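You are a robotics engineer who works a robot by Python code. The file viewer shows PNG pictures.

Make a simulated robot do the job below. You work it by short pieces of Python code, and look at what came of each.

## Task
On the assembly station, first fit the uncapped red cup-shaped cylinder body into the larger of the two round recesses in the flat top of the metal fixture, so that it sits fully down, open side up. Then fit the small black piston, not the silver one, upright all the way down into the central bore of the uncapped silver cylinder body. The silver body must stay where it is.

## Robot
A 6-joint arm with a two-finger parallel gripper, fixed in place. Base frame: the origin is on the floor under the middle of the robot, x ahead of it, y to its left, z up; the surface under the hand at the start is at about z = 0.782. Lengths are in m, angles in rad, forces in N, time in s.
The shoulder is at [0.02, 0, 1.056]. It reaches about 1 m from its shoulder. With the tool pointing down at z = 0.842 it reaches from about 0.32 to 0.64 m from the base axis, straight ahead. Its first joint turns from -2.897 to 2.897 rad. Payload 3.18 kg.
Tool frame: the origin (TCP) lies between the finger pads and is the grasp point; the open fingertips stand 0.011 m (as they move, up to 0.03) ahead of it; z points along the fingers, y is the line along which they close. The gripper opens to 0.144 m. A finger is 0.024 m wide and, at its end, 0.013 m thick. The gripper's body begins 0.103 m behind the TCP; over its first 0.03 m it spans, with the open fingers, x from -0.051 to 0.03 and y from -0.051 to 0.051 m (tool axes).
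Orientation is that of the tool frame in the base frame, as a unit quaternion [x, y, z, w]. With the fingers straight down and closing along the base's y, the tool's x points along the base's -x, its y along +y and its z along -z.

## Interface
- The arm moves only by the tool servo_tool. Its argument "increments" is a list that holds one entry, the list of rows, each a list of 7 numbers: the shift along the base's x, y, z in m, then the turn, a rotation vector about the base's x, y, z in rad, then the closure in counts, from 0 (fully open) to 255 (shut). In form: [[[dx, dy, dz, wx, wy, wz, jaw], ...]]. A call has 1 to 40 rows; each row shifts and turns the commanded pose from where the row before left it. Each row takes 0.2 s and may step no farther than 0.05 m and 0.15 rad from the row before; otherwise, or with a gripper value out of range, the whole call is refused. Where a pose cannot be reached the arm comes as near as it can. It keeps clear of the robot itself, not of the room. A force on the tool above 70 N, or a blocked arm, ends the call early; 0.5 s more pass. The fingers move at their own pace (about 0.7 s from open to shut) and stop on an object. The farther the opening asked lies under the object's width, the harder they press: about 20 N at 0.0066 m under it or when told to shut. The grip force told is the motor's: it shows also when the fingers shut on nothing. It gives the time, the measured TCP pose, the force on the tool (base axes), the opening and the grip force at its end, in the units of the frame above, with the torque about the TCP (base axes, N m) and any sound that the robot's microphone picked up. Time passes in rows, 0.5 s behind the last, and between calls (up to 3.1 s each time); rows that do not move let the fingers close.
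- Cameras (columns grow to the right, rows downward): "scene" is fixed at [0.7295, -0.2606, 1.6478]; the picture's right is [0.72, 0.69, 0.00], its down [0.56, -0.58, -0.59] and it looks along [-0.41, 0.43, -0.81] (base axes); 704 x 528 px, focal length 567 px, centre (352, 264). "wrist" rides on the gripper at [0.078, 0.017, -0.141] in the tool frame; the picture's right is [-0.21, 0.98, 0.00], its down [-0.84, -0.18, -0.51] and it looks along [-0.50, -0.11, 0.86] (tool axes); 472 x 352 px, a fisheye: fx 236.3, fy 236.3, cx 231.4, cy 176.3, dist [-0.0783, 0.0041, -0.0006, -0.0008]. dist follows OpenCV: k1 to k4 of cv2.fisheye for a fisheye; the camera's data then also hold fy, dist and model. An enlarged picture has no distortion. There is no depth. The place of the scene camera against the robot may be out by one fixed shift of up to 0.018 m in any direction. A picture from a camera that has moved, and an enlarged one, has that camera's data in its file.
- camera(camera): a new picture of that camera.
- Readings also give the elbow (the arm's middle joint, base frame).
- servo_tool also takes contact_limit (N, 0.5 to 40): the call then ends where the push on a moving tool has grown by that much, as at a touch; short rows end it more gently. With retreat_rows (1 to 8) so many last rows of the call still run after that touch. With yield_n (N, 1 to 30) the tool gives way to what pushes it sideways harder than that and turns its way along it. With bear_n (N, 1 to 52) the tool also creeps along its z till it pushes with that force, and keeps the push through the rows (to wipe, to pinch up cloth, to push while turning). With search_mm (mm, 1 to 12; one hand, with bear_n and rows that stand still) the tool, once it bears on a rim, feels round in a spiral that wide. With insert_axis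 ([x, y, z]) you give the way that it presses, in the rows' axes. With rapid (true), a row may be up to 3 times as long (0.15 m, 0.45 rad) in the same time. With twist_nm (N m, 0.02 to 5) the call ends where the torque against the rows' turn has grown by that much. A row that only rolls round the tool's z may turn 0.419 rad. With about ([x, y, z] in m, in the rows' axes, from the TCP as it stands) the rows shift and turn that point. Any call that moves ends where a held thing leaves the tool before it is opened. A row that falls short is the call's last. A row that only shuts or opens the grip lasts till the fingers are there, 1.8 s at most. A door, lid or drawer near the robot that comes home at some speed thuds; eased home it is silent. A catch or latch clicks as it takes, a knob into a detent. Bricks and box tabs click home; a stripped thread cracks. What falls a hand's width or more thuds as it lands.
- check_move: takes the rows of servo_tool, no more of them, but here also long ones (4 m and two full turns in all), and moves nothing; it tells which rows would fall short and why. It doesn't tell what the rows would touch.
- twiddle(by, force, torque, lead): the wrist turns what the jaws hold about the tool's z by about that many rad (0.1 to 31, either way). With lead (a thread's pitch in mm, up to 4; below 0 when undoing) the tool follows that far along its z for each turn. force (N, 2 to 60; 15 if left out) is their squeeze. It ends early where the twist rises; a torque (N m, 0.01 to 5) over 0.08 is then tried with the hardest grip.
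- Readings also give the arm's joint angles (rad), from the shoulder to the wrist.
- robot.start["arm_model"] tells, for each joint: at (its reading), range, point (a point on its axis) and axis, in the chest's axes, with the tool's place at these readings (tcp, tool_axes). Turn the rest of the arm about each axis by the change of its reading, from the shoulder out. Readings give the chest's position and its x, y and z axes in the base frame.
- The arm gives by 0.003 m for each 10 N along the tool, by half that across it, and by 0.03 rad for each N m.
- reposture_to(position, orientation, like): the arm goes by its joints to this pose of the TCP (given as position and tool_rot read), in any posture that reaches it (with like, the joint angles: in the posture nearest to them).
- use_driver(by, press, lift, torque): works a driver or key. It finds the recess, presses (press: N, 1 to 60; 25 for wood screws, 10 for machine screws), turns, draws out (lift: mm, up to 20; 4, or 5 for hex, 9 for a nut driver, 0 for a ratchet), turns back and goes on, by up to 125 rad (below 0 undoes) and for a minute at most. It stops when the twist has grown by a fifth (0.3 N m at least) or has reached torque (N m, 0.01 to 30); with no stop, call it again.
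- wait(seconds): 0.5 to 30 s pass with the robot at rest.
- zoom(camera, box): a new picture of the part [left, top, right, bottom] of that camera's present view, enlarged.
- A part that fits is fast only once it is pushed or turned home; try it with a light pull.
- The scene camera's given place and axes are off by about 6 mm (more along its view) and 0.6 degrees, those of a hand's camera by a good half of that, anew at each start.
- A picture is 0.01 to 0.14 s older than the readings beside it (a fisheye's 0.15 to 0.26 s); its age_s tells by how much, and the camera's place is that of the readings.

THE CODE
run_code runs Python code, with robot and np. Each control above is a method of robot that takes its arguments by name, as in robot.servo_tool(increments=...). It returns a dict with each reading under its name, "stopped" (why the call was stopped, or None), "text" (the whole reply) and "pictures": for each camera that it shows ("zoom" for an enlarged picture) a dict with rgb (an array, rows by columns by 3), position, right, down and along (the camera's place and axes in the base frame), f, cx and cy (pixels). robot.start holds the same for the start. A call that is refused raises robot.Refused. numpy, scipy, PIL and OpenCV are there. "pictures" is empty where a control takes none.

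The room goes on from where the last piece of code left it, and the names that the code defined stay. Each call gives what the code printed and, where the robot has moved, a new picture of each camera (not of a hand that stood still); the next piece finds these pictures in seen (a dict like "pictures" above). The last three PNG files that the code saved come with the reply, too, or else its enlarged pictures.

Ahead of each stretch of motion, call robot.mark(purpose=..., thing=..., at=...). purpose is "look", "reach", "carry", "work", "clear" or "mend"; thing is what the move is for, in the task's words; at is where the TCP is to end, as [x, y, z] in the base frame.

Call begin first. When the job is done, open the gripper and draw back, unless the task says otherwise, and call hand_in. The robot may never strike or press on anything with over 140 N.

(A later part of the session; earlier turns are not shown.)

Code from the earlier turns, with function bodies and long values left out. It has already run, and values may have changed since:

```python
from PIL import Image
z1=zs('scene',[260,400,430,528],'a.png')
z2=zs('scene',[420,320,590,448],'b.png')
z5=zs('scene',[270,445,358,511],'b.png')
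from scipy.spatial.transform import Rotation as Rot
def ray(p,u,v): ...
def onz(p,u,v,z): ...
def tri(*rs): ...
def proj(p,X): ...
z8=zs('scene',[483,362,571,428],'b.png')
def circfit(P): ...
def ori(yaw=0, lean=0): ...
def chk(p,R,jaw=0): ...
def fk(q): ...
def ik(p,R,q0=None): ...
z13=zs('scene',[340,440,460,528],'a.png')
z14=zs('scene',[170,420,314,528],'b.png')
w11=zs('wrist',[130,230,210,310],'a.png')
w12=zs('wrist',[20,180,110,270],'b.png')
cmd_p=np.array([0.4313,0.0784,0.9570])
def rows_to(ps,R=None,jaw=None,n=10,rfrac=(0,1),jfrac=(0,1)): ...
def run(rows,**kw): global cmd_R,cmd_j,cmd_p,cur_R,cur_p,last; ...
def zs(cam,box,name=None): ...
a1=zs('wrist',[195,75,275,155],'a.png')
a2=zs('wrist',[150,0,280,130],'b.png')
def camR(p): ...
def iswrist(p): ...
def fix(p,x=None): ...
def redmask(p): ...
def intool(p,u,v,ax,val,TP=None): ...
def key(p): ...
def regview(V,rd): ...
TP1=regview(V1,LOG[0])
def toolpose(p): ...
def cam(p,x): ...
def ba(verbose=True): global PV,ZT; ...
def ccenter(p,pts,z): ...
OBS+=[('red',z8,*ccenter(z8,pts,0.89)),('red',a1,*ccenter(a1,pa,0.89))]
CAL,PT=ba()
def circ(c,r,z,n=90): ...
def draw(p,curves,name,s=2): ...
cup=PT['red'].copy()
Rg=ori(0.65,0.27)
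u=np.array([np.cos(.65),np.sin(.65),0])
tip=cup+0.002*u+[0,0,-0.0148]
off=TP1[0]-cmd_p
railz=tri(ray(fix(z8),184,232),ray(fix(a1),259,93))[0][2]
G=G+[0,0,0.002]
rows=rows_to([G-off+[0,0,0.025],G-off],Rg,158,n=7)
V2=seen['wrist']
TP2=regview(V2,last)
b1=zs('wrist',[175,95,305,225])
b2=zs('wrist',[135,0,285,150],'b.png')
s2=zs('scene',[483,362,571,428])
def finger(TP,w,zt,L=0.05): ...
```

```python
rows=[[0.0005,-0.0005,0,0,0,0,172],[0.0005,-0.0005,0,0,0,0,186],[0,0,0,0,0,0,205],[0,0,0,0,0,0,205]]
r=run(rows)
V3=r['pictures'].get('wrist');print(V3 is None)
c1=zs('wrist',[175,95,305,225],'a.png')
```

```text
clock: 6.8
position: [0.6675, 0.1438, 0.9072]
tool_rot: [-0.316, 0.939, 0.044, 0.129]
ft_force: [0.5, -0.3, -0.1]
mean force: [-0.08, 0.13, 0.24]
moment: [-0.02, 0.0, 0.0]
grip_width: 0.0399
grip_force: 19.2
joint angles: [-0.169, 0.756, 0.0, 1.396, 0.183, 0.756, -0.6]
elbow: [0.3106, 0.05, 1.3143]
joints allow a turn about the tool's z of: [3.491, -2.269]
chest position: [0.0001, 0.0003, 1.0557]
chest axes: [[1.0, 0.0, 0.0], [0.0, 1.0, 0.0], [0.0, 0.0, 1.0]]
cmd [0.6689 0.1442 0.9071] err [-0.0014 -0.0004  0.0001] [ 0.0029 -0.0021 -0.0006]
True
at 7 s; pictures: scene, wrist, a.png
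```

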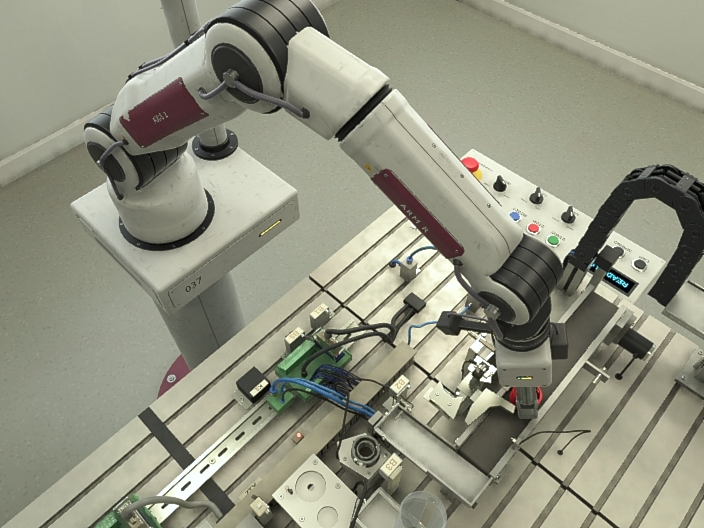

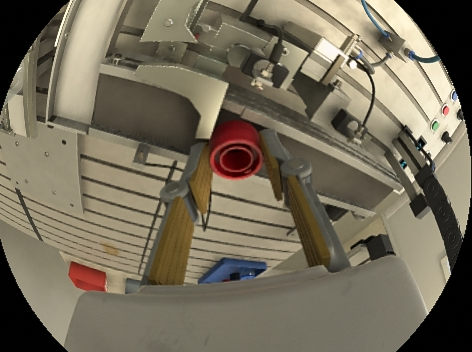

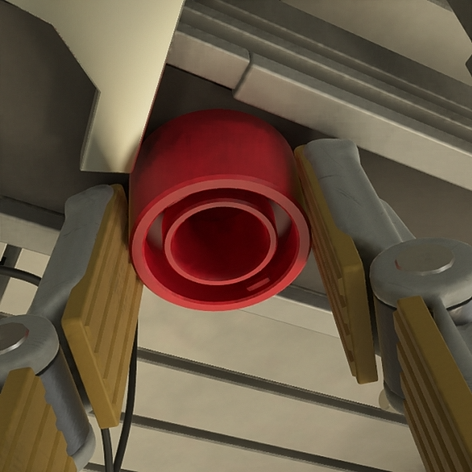

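```python
TP3=regview(c1,last)
OBS+=[('screwA',b2,165,13),('screwB',b2,141,135),('plate_tip1',b2,269,10),('plate_tip2',b2,224,213),('plate_c',b2,74,187),('arm_corner',b2,298,321),('arm_knee',b2,240,401),('arm_knee',b1,95,92),('arm_knee2',b2,214,361),('hex',b2,242,169),('arm_tip2',b1,76,171),('arm_tail',b2,75,285)]
pb=[(124,248),(307,240),(215,312),(222,175),(150,201),(285,198),(150,291),(280,285)]
OBS+=[('red',b1,*ccenter(b1,pb,0.891))]
CAL,PT=ba('red')
rec=[(202,335),(325,204),(449,328),(325,459),(238,243),(412,241),(238,422),(412,421)]
for z in [0.83,0.84,0.85,0.86]:
    print(z,circfit(np.array([onz(fix(z5),*p,z) for p in rec])),'pin',onz(fix(z5),169,384,z),proj(fix(w12),onz(fix(z5),169,384,z)),'screw',proj(fix(w12),onz(fix(z5),90,412,z)),'corner',proj(fix(w12),onz(fix(z5),16,403,z)))
I=Image.fromarray(w12['rgb']).crop((340,80,472,212));I.resize((792,792),Image.BICUBIC).save('a.png')
for z in [0.84,0.86,0.88]: print('tube bottom',onz(fix(w11),245,205,z),np.linalg.norm(onz(fix(w11),186,205,z)-onz(fix(w11),306,205,z)))
for z in [0.95,1.0,1.05]: print('tube top',onz(fix(z13),492,445,z),np.linalg.norm(onz(fix(z13),357,445,z)-onz(fix(z13),627,445,z)))
print('box',tri(ray(fix(z14),177,493),ray(fix(w12),160,243)),tri(ray(fix(z14),393,457),ray(fix(w12),318,125)))
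for uv in [(81,241),(160,243),(247,309),(196,317)]: print(onz(fix(w12),*uv,0.93))
print('cable',tri(ray(fix(z13),70,520),ray(fix(w11),100,88)),tri(ray(fix(z13),70,520),ray(fix(w11),50,108)),tri(ray(fix(z13),145,275),ray(fix(w11),192,45)))
```

```text
view [0.6679 0.1442 0.9072] read [-0.0004 -0.0004 -0.    ] fk [ 0.0004  0.0001 -0.0005] cam [0.0002 0.001  0.0011]
cal [-0.0034 -0.0035  0.0041 -0.0002 -0.0059  0.0069 -0.0078  0.003  -0.0068  0.0017 -0.0034  0.0011  0.0119  0.0003  0.0292  0.0107] ['65', 'open']
sd  [0.0005 0.0006 0.0011 0.0025 0.003  0.0018 0.0033 0.0036 0.0027 0.0034 0.0044 0.004  0.0001 0.0003 0.0011 0.0009]
finger res [0.4 0.2 0.7 0.8 0.6 0.3 0.2 1.  0.7 0.6]
arm_corner [0.6242 0.1191 0.8779] [0.0007 0.0004 0.0014] [1.7 1.  1.4 3.3]
red [0.6735 0.1476 0.891 ] [0.0008 0.0005 0.0013] [0.  0.2 0.3]
0.83 (array([ 0.5288, -0.1418]), np.float64(0.042403363016171244), np.float64(0.000274425221821711)) pin [ 0.5159 -0.1665  0.83  ] [[441.7716 133.6966]] screw [[422.8281 130.0567]] corner [[406.2151 121.3997]]
0.84 (array([ 0.5312, -0.1433]), np.float64(0.04188047929982515), np.float64(0.0002710412336274508)) pin [ 0.5184 -0.1677  0.84  ] [[434.8781 144.7968]] screw [[415.7165 141.1825]] corner [[398.8508 132.5862]]
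0.85 (array([ 0.5335, -0.1447]), np.float64(0.041357595583486076), np.float64(0.0002676572454331641)) pin [ 0.5209 -0.1688  0.85  ] [[427.6732 156.3984]] screw [[408.2828 152.8122]] corner [[391.151  144.2821]]
0.86 (array([ 0.5359, -0.1461]), np.float64(0.04083471186714171), np.float64(0.00026427325723890675)) pin [ 0.5235 -0.1699  0.86  ] [[420.1353 168.5362]] screw [[400.5047 164.9807]] corner [[383.0924 156.5232]]
tube bottom [ 0.6795 -0.109   0.84  ] 0.050605517421400445
tube bottom [ 0.6541 -0.0932  0.86  ] 0.046619105814104646
tube bottom [ 0.6287 -0.0774  0.88  ] 0.04263269420680884
tube top [ 0.673  -0.0909  0.95  ] 0.05257385049511586
tube top [ 0.6766 -0.103   1.    ] 0.048769400587127455
tube top [ 0.6801 -0.115   1.05  ] 0.04496495067913891
box (array([ 0.4921, -0.2677,  0.9314]), [array([-0.0005, -0.0003,  0.0002]), array([ 0.0005,  0.0003, -0.0002])]) (array([ 0.4892, -0.2282,  0.8438]), [array([-0.0096, -0.0055,  0.0024]), array([ 0.0096,  0.0055, -0.0024])])
[ 0.4816 -0.3144  0.93  ]
[ 0.4929 -0.2713  0.93  ]
[ 0.5599 -0.2722  0.93  ]
[ 0.5604 -0.3125  0.93  ]
cable (array([ 0.606 , -0.1411,  0.835 ]), [array([-0.0004, -0.0004, -0.    ]), array([0.0004, 0.0004, 0.    ])]) (array([ 0.6034, -0.1476,  0.8486]), [array([-0.0049, -0.0049, -0.    ]), array([0.0049, 0.0049, 0.    ])]) (array([ 0.5841, -0.0915,  0.8428]), [array([0.0003, 0.0003, 0.    ]), array([-0.0003, -0.0003, -0.    ])])
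at 7 s; pictures: a.png
```

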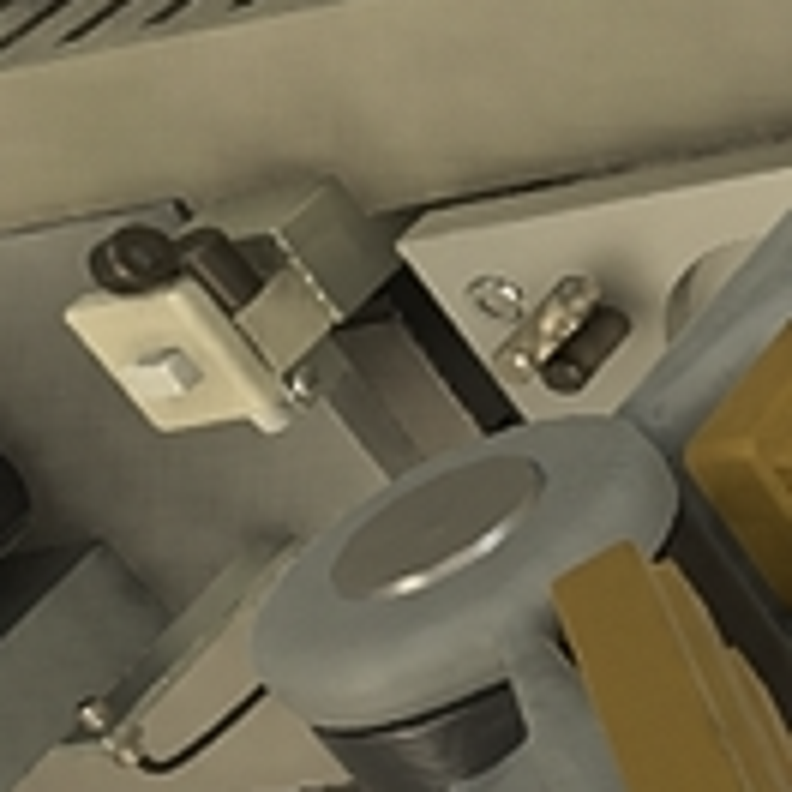

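```python
cup=PT['red'].copy();d=cup-TP3[0];print(d)
recc=np.array([0.5288,-0.1418,0.830])
H=np.array([recc[0]-d[0],recc[1]-d[1],0.918])
rows=rows_to([cmd_p+[0,0.001,0.03],cmd_p+[-0.008,-0.006,0.058],[0.585,0.03,0.972],[0.532,-0.115,0.948],H],Rg,205,n=20)
print(robot.check_move(increments=[rows])['text']);print(cmd_p+np.cumsum(np.array(rows)[:,:3],0))
robot.mark(purpose='carry',thing='red cylinder body',at=[float(H[0]),float(H[1]),0.868])
r=run(rows)
```

```text
[ 0.0056  0.0034 -0.0162]
every row is in reach
[[ 0.6689  0.1447  0.9143]
 [ 0.6689  0.1451  0.9254]
 [ 0.6688  0.1451  0.9397]
 [ 0.6644  0.1414  0.9597]
 [ 0.6569  0.134   0.9663]
 [ 0.6455  0.1207  0.9685]
 [ 0.6304  0.1012  0.9701]
 [ 0.6134  0.0772  0.9712]
 [ 0.5968  0.0514  0.9718]
 [ 0.5834  0.0268  0.972 ]
 [ 0.5724  0.0021  0.971 ]
 [ 0.5623 -0.0236  0.9685]
 [ 0.5533 -0.0487  0.9648]
 [ 0.5456 -0.072   0.9603]
 [ 0.539  -0.0926  0.9552]
 [ 0.5337 -0.1097  0.9499]
 [ 0.5295 -0.1232  0.9432]
 [ 0.5265 -0.1333  0.9329]
 [ 0.5244 -0.1406  0.9238]
 [ 0.5232 -0.1452  0.918 ]]
clock: 11.4
position: [0.5241, -0.1449, 0.9162]
tool_rot: [-0.317, 0.939, 0.043, 0.125]
ft_force: [0.8, -0.3, -0.1]
moment: [0.0, 0.03, 0.01]
grip_width: 0.0399
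grip_force: 19.0
joint angles: [0.394, 0.494, 0.0, 1.862, 0.368, 0.682, -1.321]
elbow: [0.2242, -0.0887, 1.3867]
joints allow a turn about the tool's z of: [4.363, -1.571]
chest position: [0.0001, 0.0003, 1.0557]
chest axes: [[1.0, 0.0, 0.0], [0.0, 1.0, 0.0], [0.0, 0.0, 1.0]]
cmd [ 0.5232 -0.1452  0.918 ] err [ 0.0009  0.0003 -0.0018] [-0.0017  0.0047  0.0014]
at 11 s; pictures: scene, wrist
```

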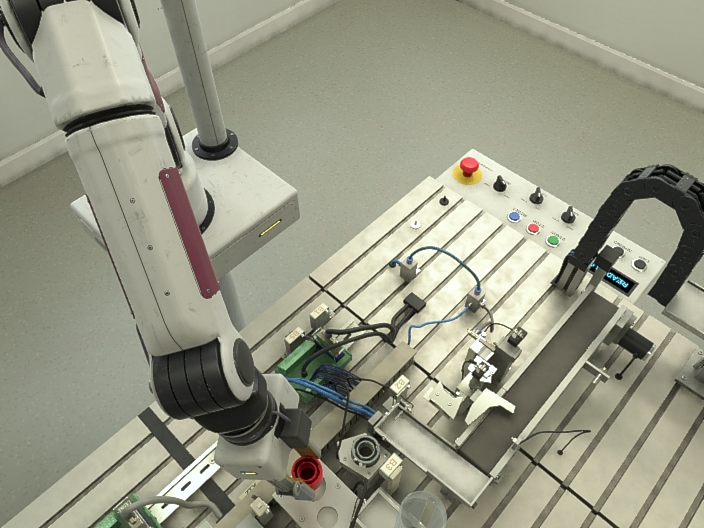

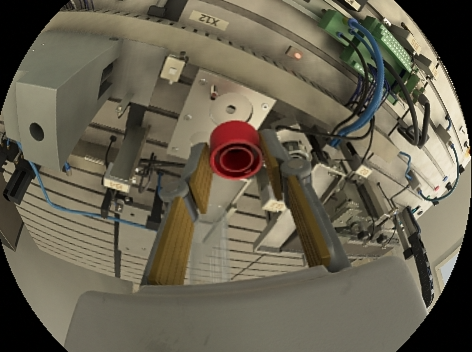

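```python
V4=seen['wrist'];TP4=regview(V4,last)
d1=zs('wrist',[185,58,285,158],'a.png');d2=zs('wrist',[175,95,305,225],'b.png');s4=zs('scene',[270,445,358,511],'c.png')
d3=zs('wrist',[262,115,322,175])
```

```text
view [ 0.5238 -0.1448  0.9163] read [ 0.0003 -0.0001 -0.0001] fk [0.0003 0.0006 0.0002] cam [-0.0015 -0.0009 -0.0001]
at 11 s; pictures: a.png, b.png, c.png
```

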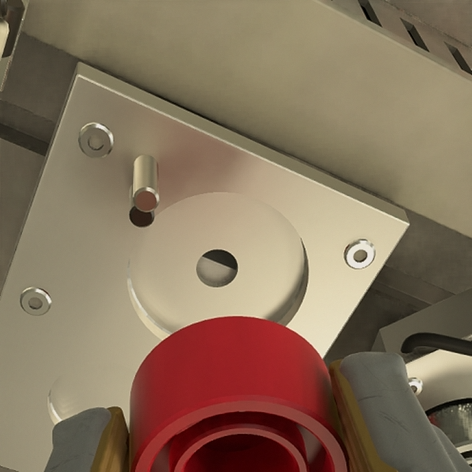

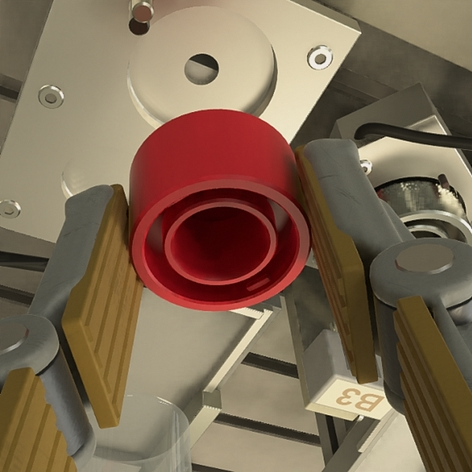

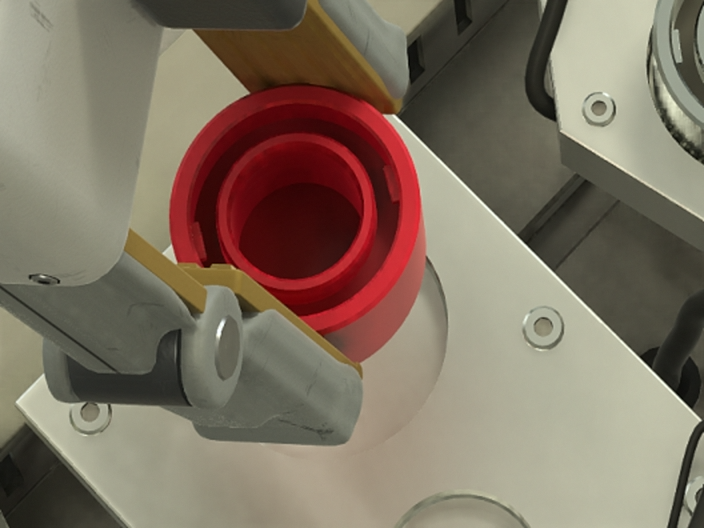

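```python
OBS+=[('fs1',z5,90,411.5),('fs1',d1,95,142),('fs1',w12,422.7,130),('fs2',z5,360.5,134.5),('fs2',d1,360.5,255.5),('fs3',z1,174.5,490),('fs3',d1,35,303),('fc1',z5,16,403),('fc1',d1,77,73),('fc1',w12,406,121),('fc2',z5,348,68),('fc2',d1,409.5,224),
('fhole',z5,327.3,338),('fhole',d1,217,268),('fpin1',z5,136,341),('fpin1',d1,146,200),('fpin2',z5,165,364),('fpin2',d1,141,216),('B3',d2,355,400),('hscrew1',d1,414,386)]
inner_s4=[(217,212),(376,212),(296,133),(297,291),(240,156),(353,156),(241,268),(353,268)]
inner_d2=[(166,244),(277,238),(222,198),(220,284),(182,212),(262,210),(181,273),(261,270)]
OBS+=[('fcup',s4,*ccenter(s4,inner_s4,0.9)),('fcup',d2,*ccenter(d2,inner_d2,0.9))]
CAL,PT=ba('f')
def fix(p,x=None):
    x=CAL if x is None else x
    o,R=cam(p,x);pv=PV.get(key(p),np.zeros(6));o=o+pv[:3];R=R@Rot.from_rotvec(pv[3:]).as_matrix()
    q=dict(p);q.update(position=o,right=R[:,0],down=R[:,1],along=R[:,2]);return q
print(PV)
zf=np.mean([PT['fc1'][2],PT['fc2'][2]]);cc,D,_=circfit(np.array([onz(fix(z5),*p,zf) for p in rec]));print(zf,cc,D)
print('cup-tcp',PT['fcup']-TP4[0],PT['red']-TP3[0])
h=PT['fcup']
draw(d1,[circ(cc,D/2,zf),circ(h,0.02,h[2]),circ(h,0.02,h[2]-0.025)],'a.png')
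draw(z5,[circ(cc,D/2,zf),circ(cc,D/2,PT['fhole'][2])],'b.png',1)
draw(s4,[circ(cc,D/2,zf),circ(h,0.02,h[2]),circ(h,0.02,h[2]-0.025)],'c.png',1)
```

```text
cal [-0.0032 -0.0035  0.0041 -0.001  -0.0057  0.0072 -0.0072  0.0055 -0.007   0.0009 -0.0052  0.0033  0.0119  0.0003  0.0291  0.0106] ['65', 'open']
sd  [0.0005 0.0005 0.001  0.0024 0.0025 0.0016 0.0031 0.0028 0.0019 0.003  0.004  0.0027 0.0001 0.0003 0.0011 0.0009]
finger res [0.4 0.2 0.7 0.8 0.6 0.2 0.2 1.  0.7 0.6]
arm_corner [0.6241 0.1191 0.8783] [0.0006 0.0004 0.0011] [1.7 1.1 1.4 3.4]
fc1 [ 0.4985 -0.1862  0.8303] [0.0008 0.0006 0.0015] [0.1 0.2 0.4]
fc2 [ 0.4987 -0.1074  0.83  ] [0.0007 0.0006 0.0014] [0.3 0.2]
fcup [ 0.5283 -0.1413  0.9002] [0.0007 0.0005 0.0012] [1.2 0.9]
fhole [ 0.5282 -0.1414  0.8251] [0.0007 0.0006 0.0014] [0. 0.]
fpin1 [ 0.5102 -0.1668  0.8463] [0.0007 0.0005 0.0014] [0.1 0.1]
fpin2 [ 0.5155 -0.1657  0.8424] [0.0007 0.0005 0.0014] [0.3 0.2]
fs1 [ 0.5092 -0.1785  0.8317] [0.0008 0.0005 0.0014] [0.2 0.2 0.6]
fs2 [ 0.5091 -0.1143  0.8316] [0.0007 0.0006 0.0014] [0.3 0.2]
fs3 [ 0.5502 -0.1784  0.8314] [0.0008 0.0006 0.0015] [0.2 0.1]
{(np.float64(0.3546), np.float64(0.0954), np.float64(1.0982)): array([-0.    , -0.0001,  0.    , -0.0002, -0.    , -0.0004]), (np.float64(0.423), np.float64(-0.2004), np.float64(1.0321)): array([-0.    , -0.0001, -0.    ,  0.    ,  0.0002, -0.    ]), (np.float64(0.5675), np.float64(0.0888), np.float64(1.0225)): array([ 0.0006,  0.0003,  0.0003, -0.0006,  0.0001, -0.0001]), (np.float64(0.5703), np.float64(0.0839), np.float64(1.0786)): array([-0.0005, -0.0001, -0.0003,  0.0007, -0.0003,  0.0005]), (np.float64(0.7295), np.float64(-0.2606), np.float64(1.6478)): array([-0.    ,  0.    , -0.    ,  0.0002, -0.0002,  0.    ])}
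0.8301641251518261 [ 0.5282 -0.1413] 0.04239064809927773
cup-tcp [ 0.0045  0.0035 -0.0161] [ 0.0055  0.0033 -0.0159]
at 11 s; pictures: a.png, b.png, c.png
```

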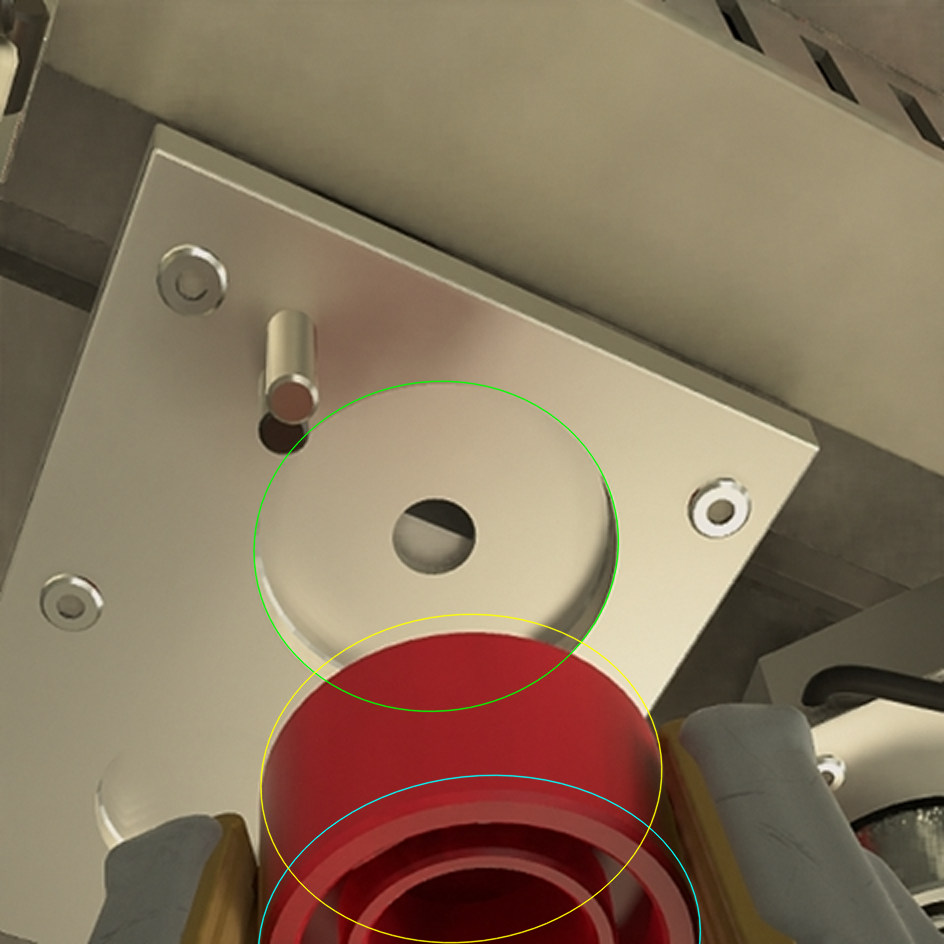

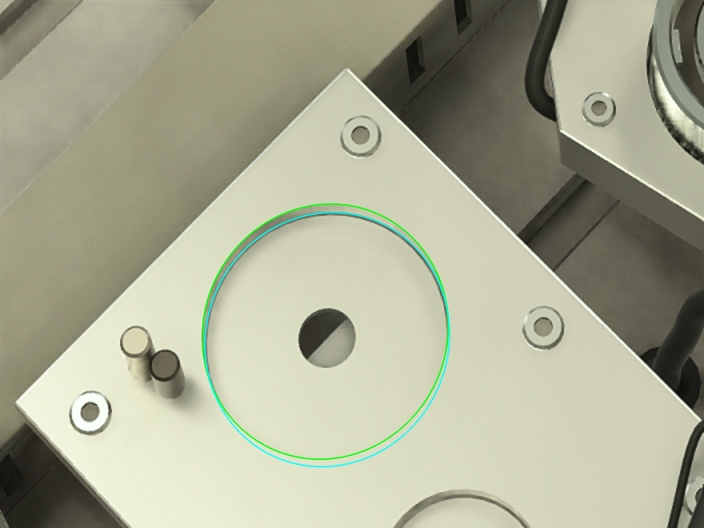

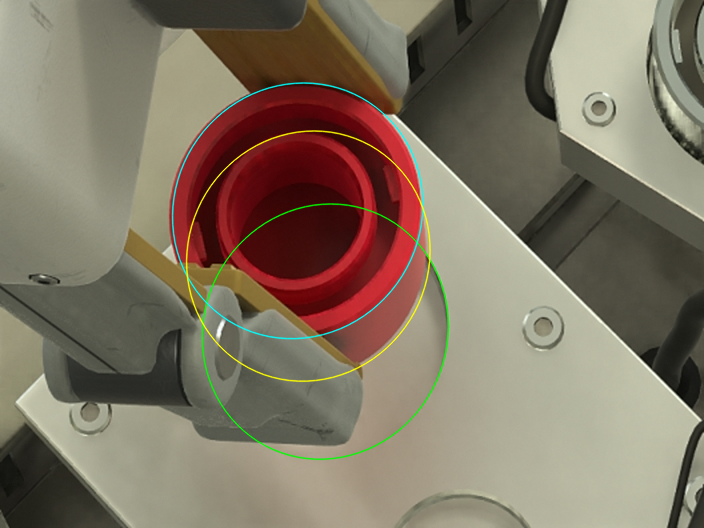

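```python
rows=rows_to([cmd_p+[0,0,-0.042]],None,None,n=6)
r=run(rows)
e1=zs('wrist',[185,85,285,185]);TP5=regview(e1,last);s5=zs('scene',[270,445,358,511])
h=TP5[0]+TP5[1]@TP4[1].T@(PT['fcup']-TP4[0]);print(h,cc)
draw(e1,[circ(cc,D/2,zf),circ(h,0.02,h[2]+0.002),circ(h,0.02,h[2]-0.023)]+[circ(PT[k],0.0036,PT[k][2]) for k in('fs1','fs2','fs3')],'a.png')
draw(s5,[circ(cc,D/2,zf),circ(h,0.02,h[2]+0.002),circ(h,0.02,h[2]-0.023),circ(h,0.0125,h[2])],'b.png',2)
```

```text
clock: 13.0
position: [0.5216, -0.1471, 0.8746]
tool_rot: [-0.317, 0.939, 0.043, 0.125]
ft_force: [-0.3, 0.0, -0.7]
moment: [0.04, 0.02, -0.02]
grip_width: 0.0399
grip_force: 19.1
joint angles: [0.4, 0.564, 0.0, 1.894, 0.421, 0.592, -1.391]
elbow: [0.2417, -0.0976, 1.366]
joints allow a turn about the tool's z of: [4.363, -1.571]
chest position: [0.0001, 0.0003, 1.0557]
chest axes: [[1.0, 0.0, 0.0], [0.0, 1.0, 0.0], [0.0, 0.0, 1.0]]
cmd [ 0.5232 -0.1452  0.876 ] err [-0.0016 -0.0019 -0.0014] [-0.0017  0.0047  0.0014]
view [ 0.5218 -0.1466  0.8747] read [-0.0002 -0.0005 -0.0001] fk [ 0.0001  0.0003 -0.0004] cam [0.0004 0.0009 0.0013]
[ 0.5263 -0.1431  0.8586] [ 0.5282 -0.1413]
at 13 s; pictures: scene, wrist, a.png, b.png
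```

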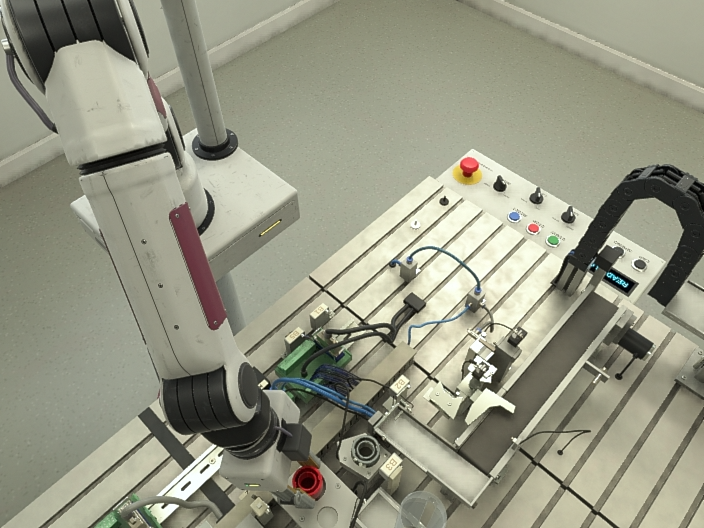

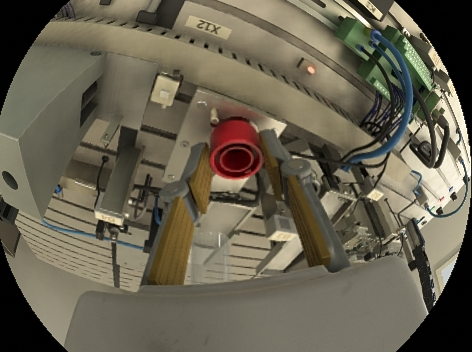

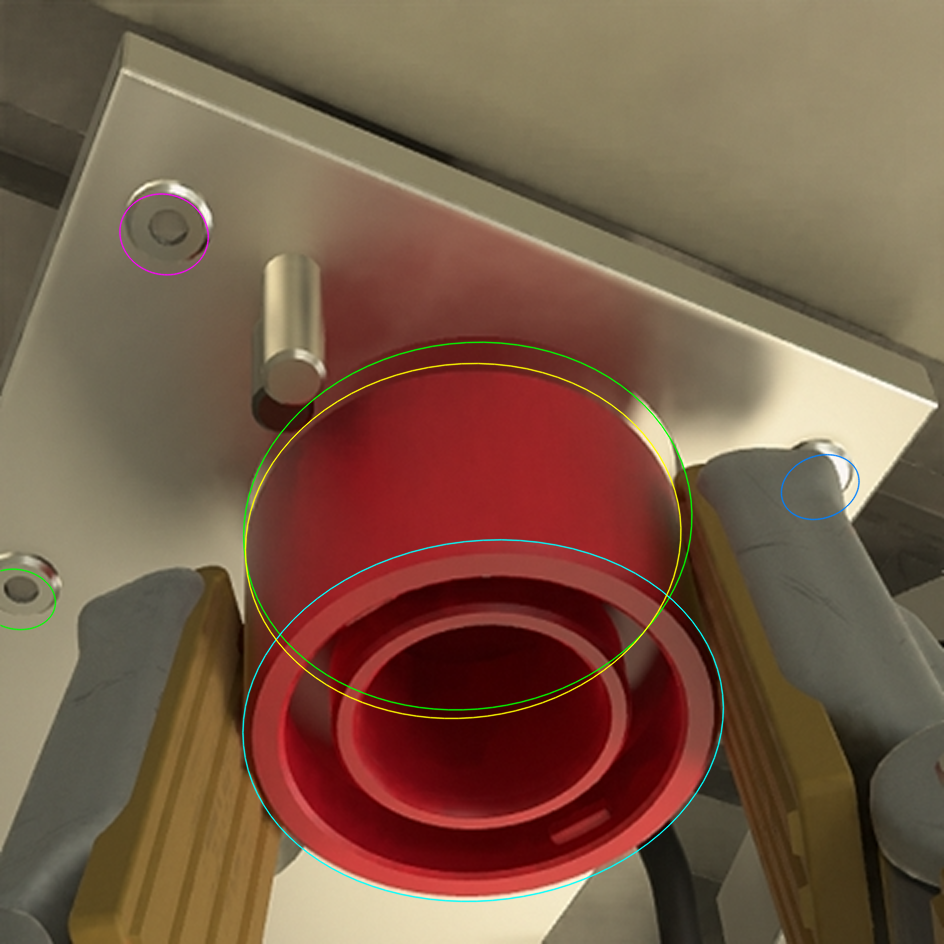

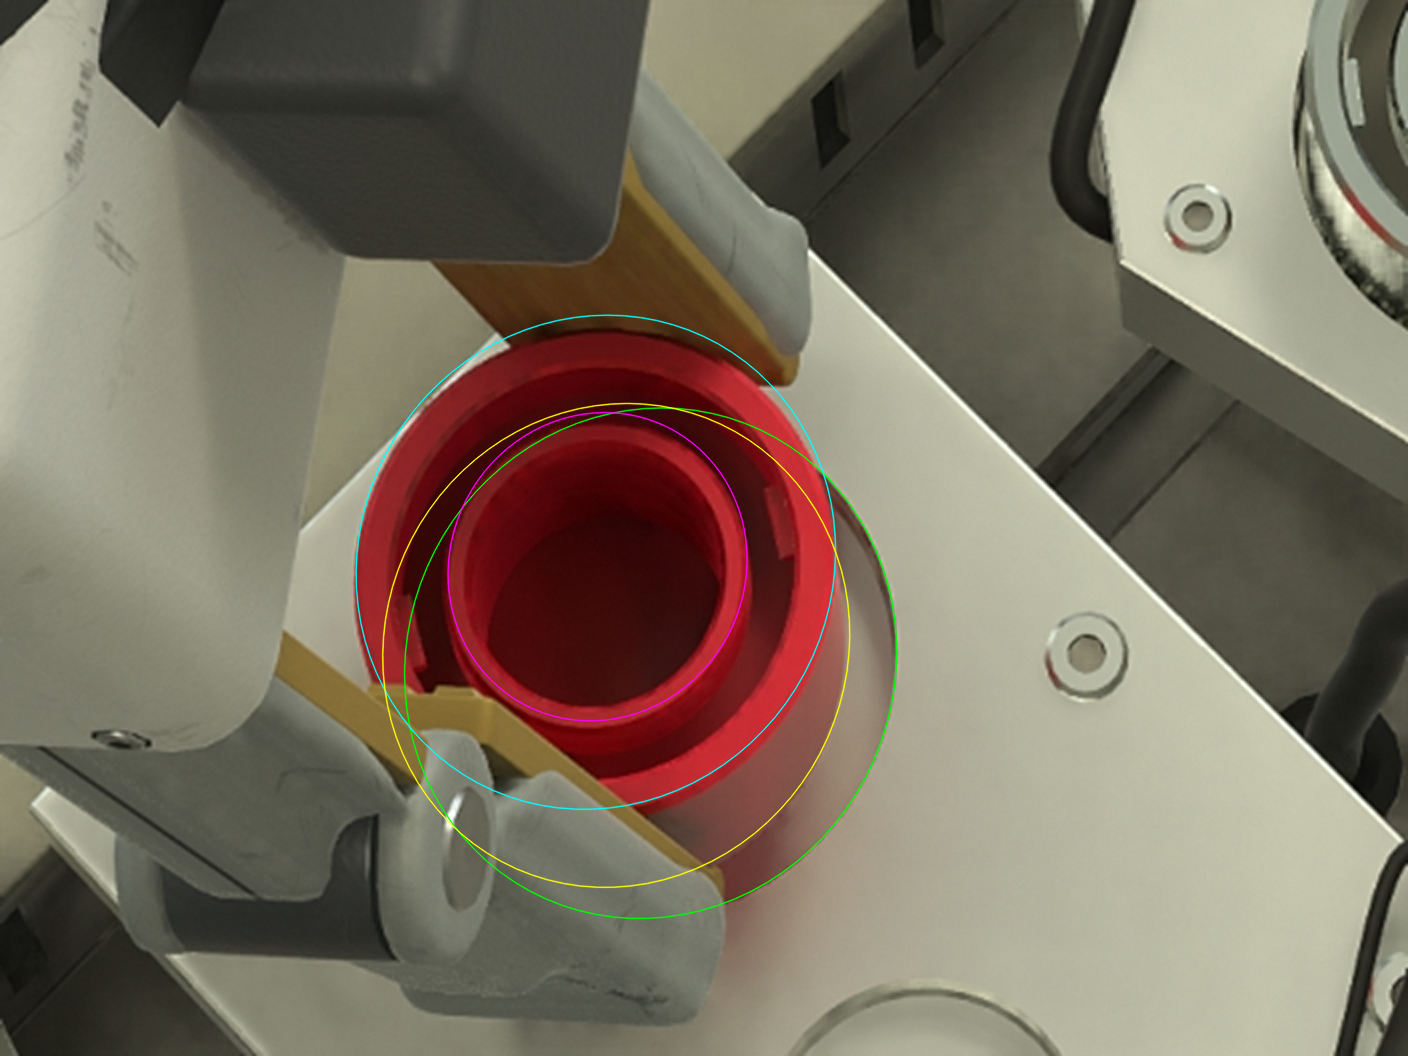

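```python
rows=rows_to([cmd_p+[0.0015,0.0021,-0.003]],None,None,n=3)
r=run(rows)
def cupcheck():
    global e1,s5,TP5
    e1=zs('wrist',[185,85,285,185]);TP5=regview(e1,last);s5=zs('scene',[270,445,358,511])
    h=TP5[0]+TP5[1]@TP4[1].T@(PT['fcup']-TP4[0]);print(h,cc)
    draw(e1,[circ(cc,D/2,zf),circ(h,0.02,h[2]+0.002),circ(h,0.02,h[2]-0.023)]+[circ(PT[k],0.0036,PT[k][2]) for k in('fs1','fs2','fs3')],'a.png')
    draw(s5,[circ(cc,D/2,zf),circ(cc,0.02,h[2]+0.0015),circ(cc,0.0125,h[2])],'b.png',2)
e0=e1
cupcheck()
```

```text
clock: 13.9
position: [0.5238, -0.1444, 0.8732]
tool_rot: [-0.317, 0.939, 0.043, 0.125]
ft_force: [0.3, 0.4, -0.5]
moment: [0.0, -0.01, 0.01]
grip_width: 0.0399
grip_force: 18.2
joint angles: [0.394, 0.569, 0.0, 1.892, 0.422, 0.586, -1.386]
elbow: [0.2462, -0.0964, 1.3683]
joints allow a turn about the tool's z of: [4.363, -1.571]
chest position: [0.0001, 0.0003, 1.0557]
chest axes: [[1.0, 0.0, 0.0], [0.0, 1.0, 0.0], [0.0, 0.0, 1.0]]
cmd [ 0.5247 -0.1431  0.873 ] err [-0.0009 -0.0013  0.0002] [-0.0017  0.0047  0.0014]
view [ 0.5238 -0.1442  0.873 ] read [-0.     -0.0002  0.0002] fk [ 0.0003 -0.0001 -0.0006] cam [-0.0007  0.001   0.0006]
[ 0.5283 -0.1407  0.8569] [ 0.5282 -0.1413]
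at 14 s; pictures: scene, wrist, a.png, b.png
```

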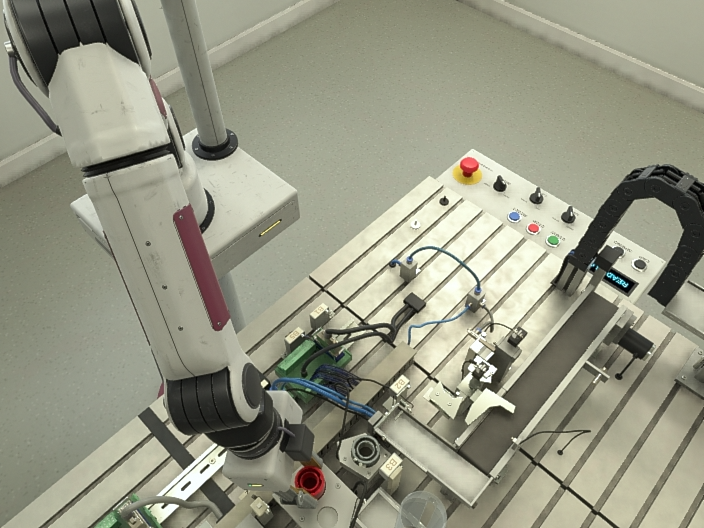

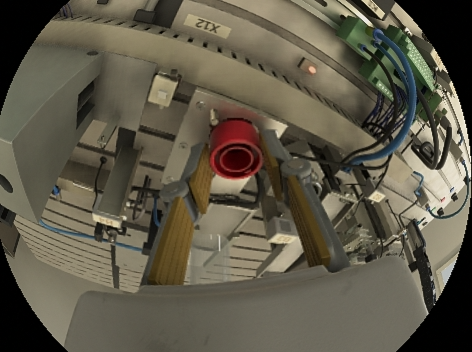

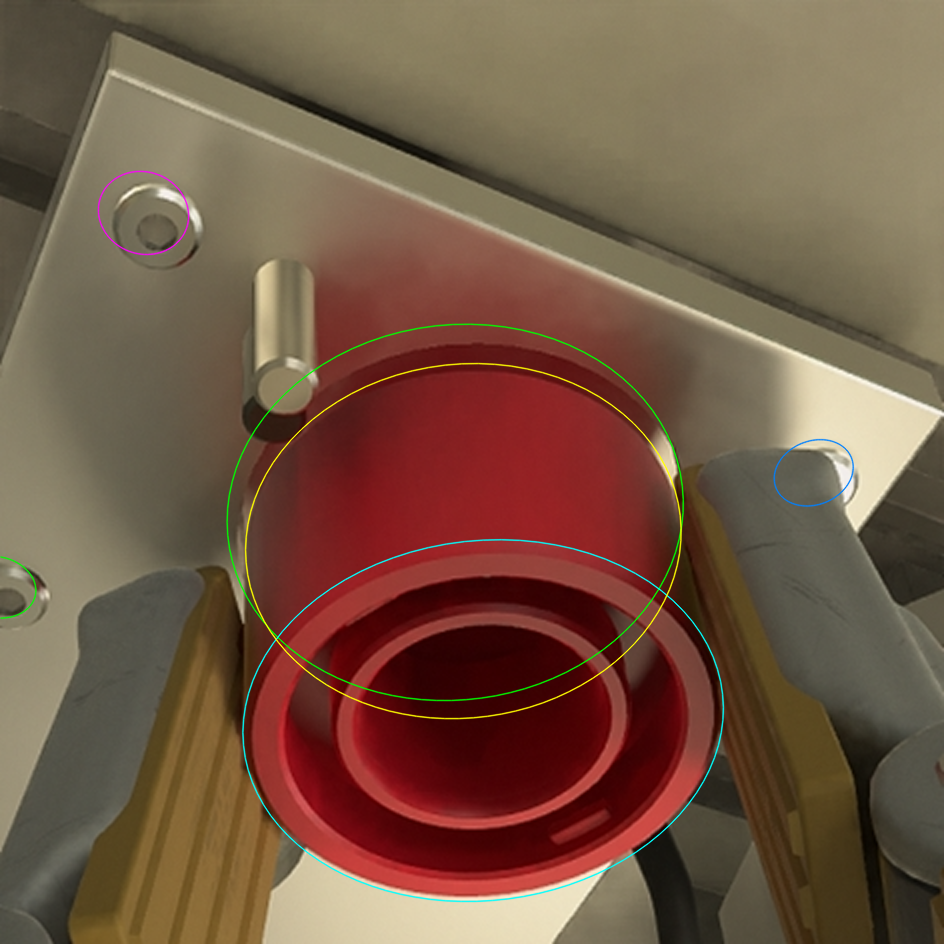

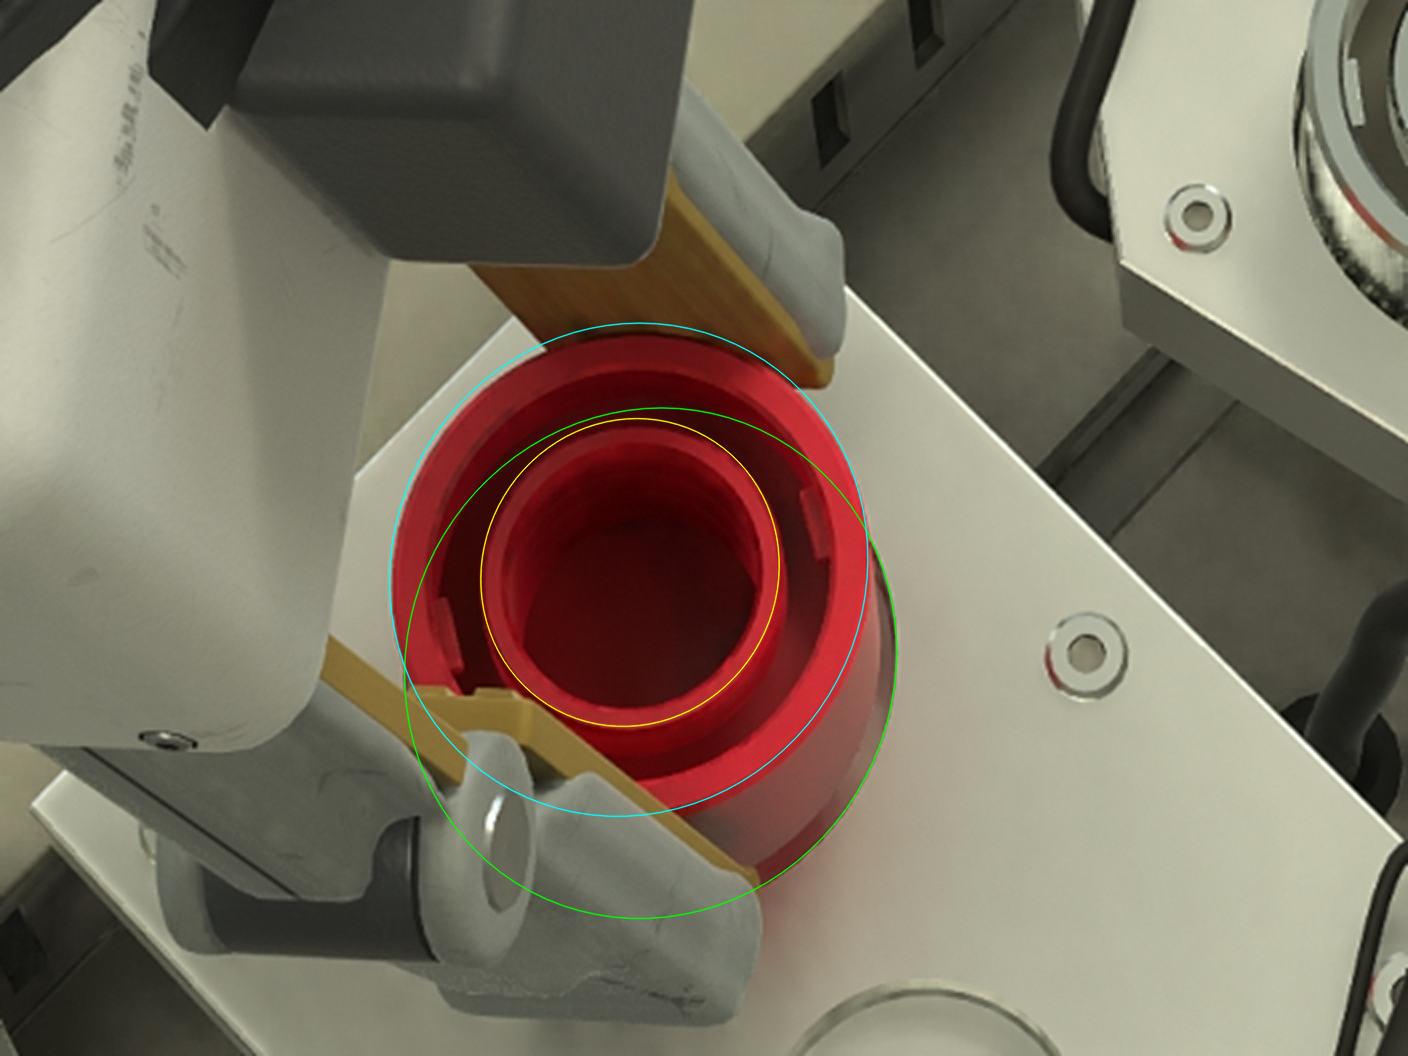

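```python
rows=[[0,0,-0.002,0,0,0,205]]*6
r=run(rows,contact_limit=6)
cupcheck()
```

```text
clock: 15.7
position: [0.5252, -0.145, 0.8656]
tool_rot: [-0.317, 0.939, 0.043, 0.126]
ft_force: [-0.8, -0.2, 1.3]
moment: [0.01, 0.0, 0.0]
grip_width: 0.0399
grip_force: 19.5
joint angles: [0.394, 0.583, 0.0, 1.895, 0.435, 0.571, -1.4]
elbow: [0.2479, -0.0967, 1.3649]
joints allow a turn about the tool's z of: [4.363, -1.571]
chest position: [0.0001, 0.0003, 1.0557]
chest axes: [[1.0, 0.0, 0.0], [0.0, 1.0, 0.0], [0.0, 0.0, 1.0]]
stopped in row 6: the force on the tool changed by as much as was asked; the commanded pose now lies on the row's line, as far along as the tool got
cmd [ 0.5247 -0.1431  0.861 ] err [ 0.0005 -0.0019  0.0046] [-0.0011  0.0029  0.0013]
view [ 0.5248 -0.1445  0.8654] read [ 0.0004 -0.0005  0.0002] fk [-0.0003  0.0004 -0.0004] cam [-0.0004  0.0005  0.0003]
[ 0.5293 -0.141   0.8493] [ 0.5282 -0.1413]
at 16 s; pictures: scene, wrist, a.png, b.png
```

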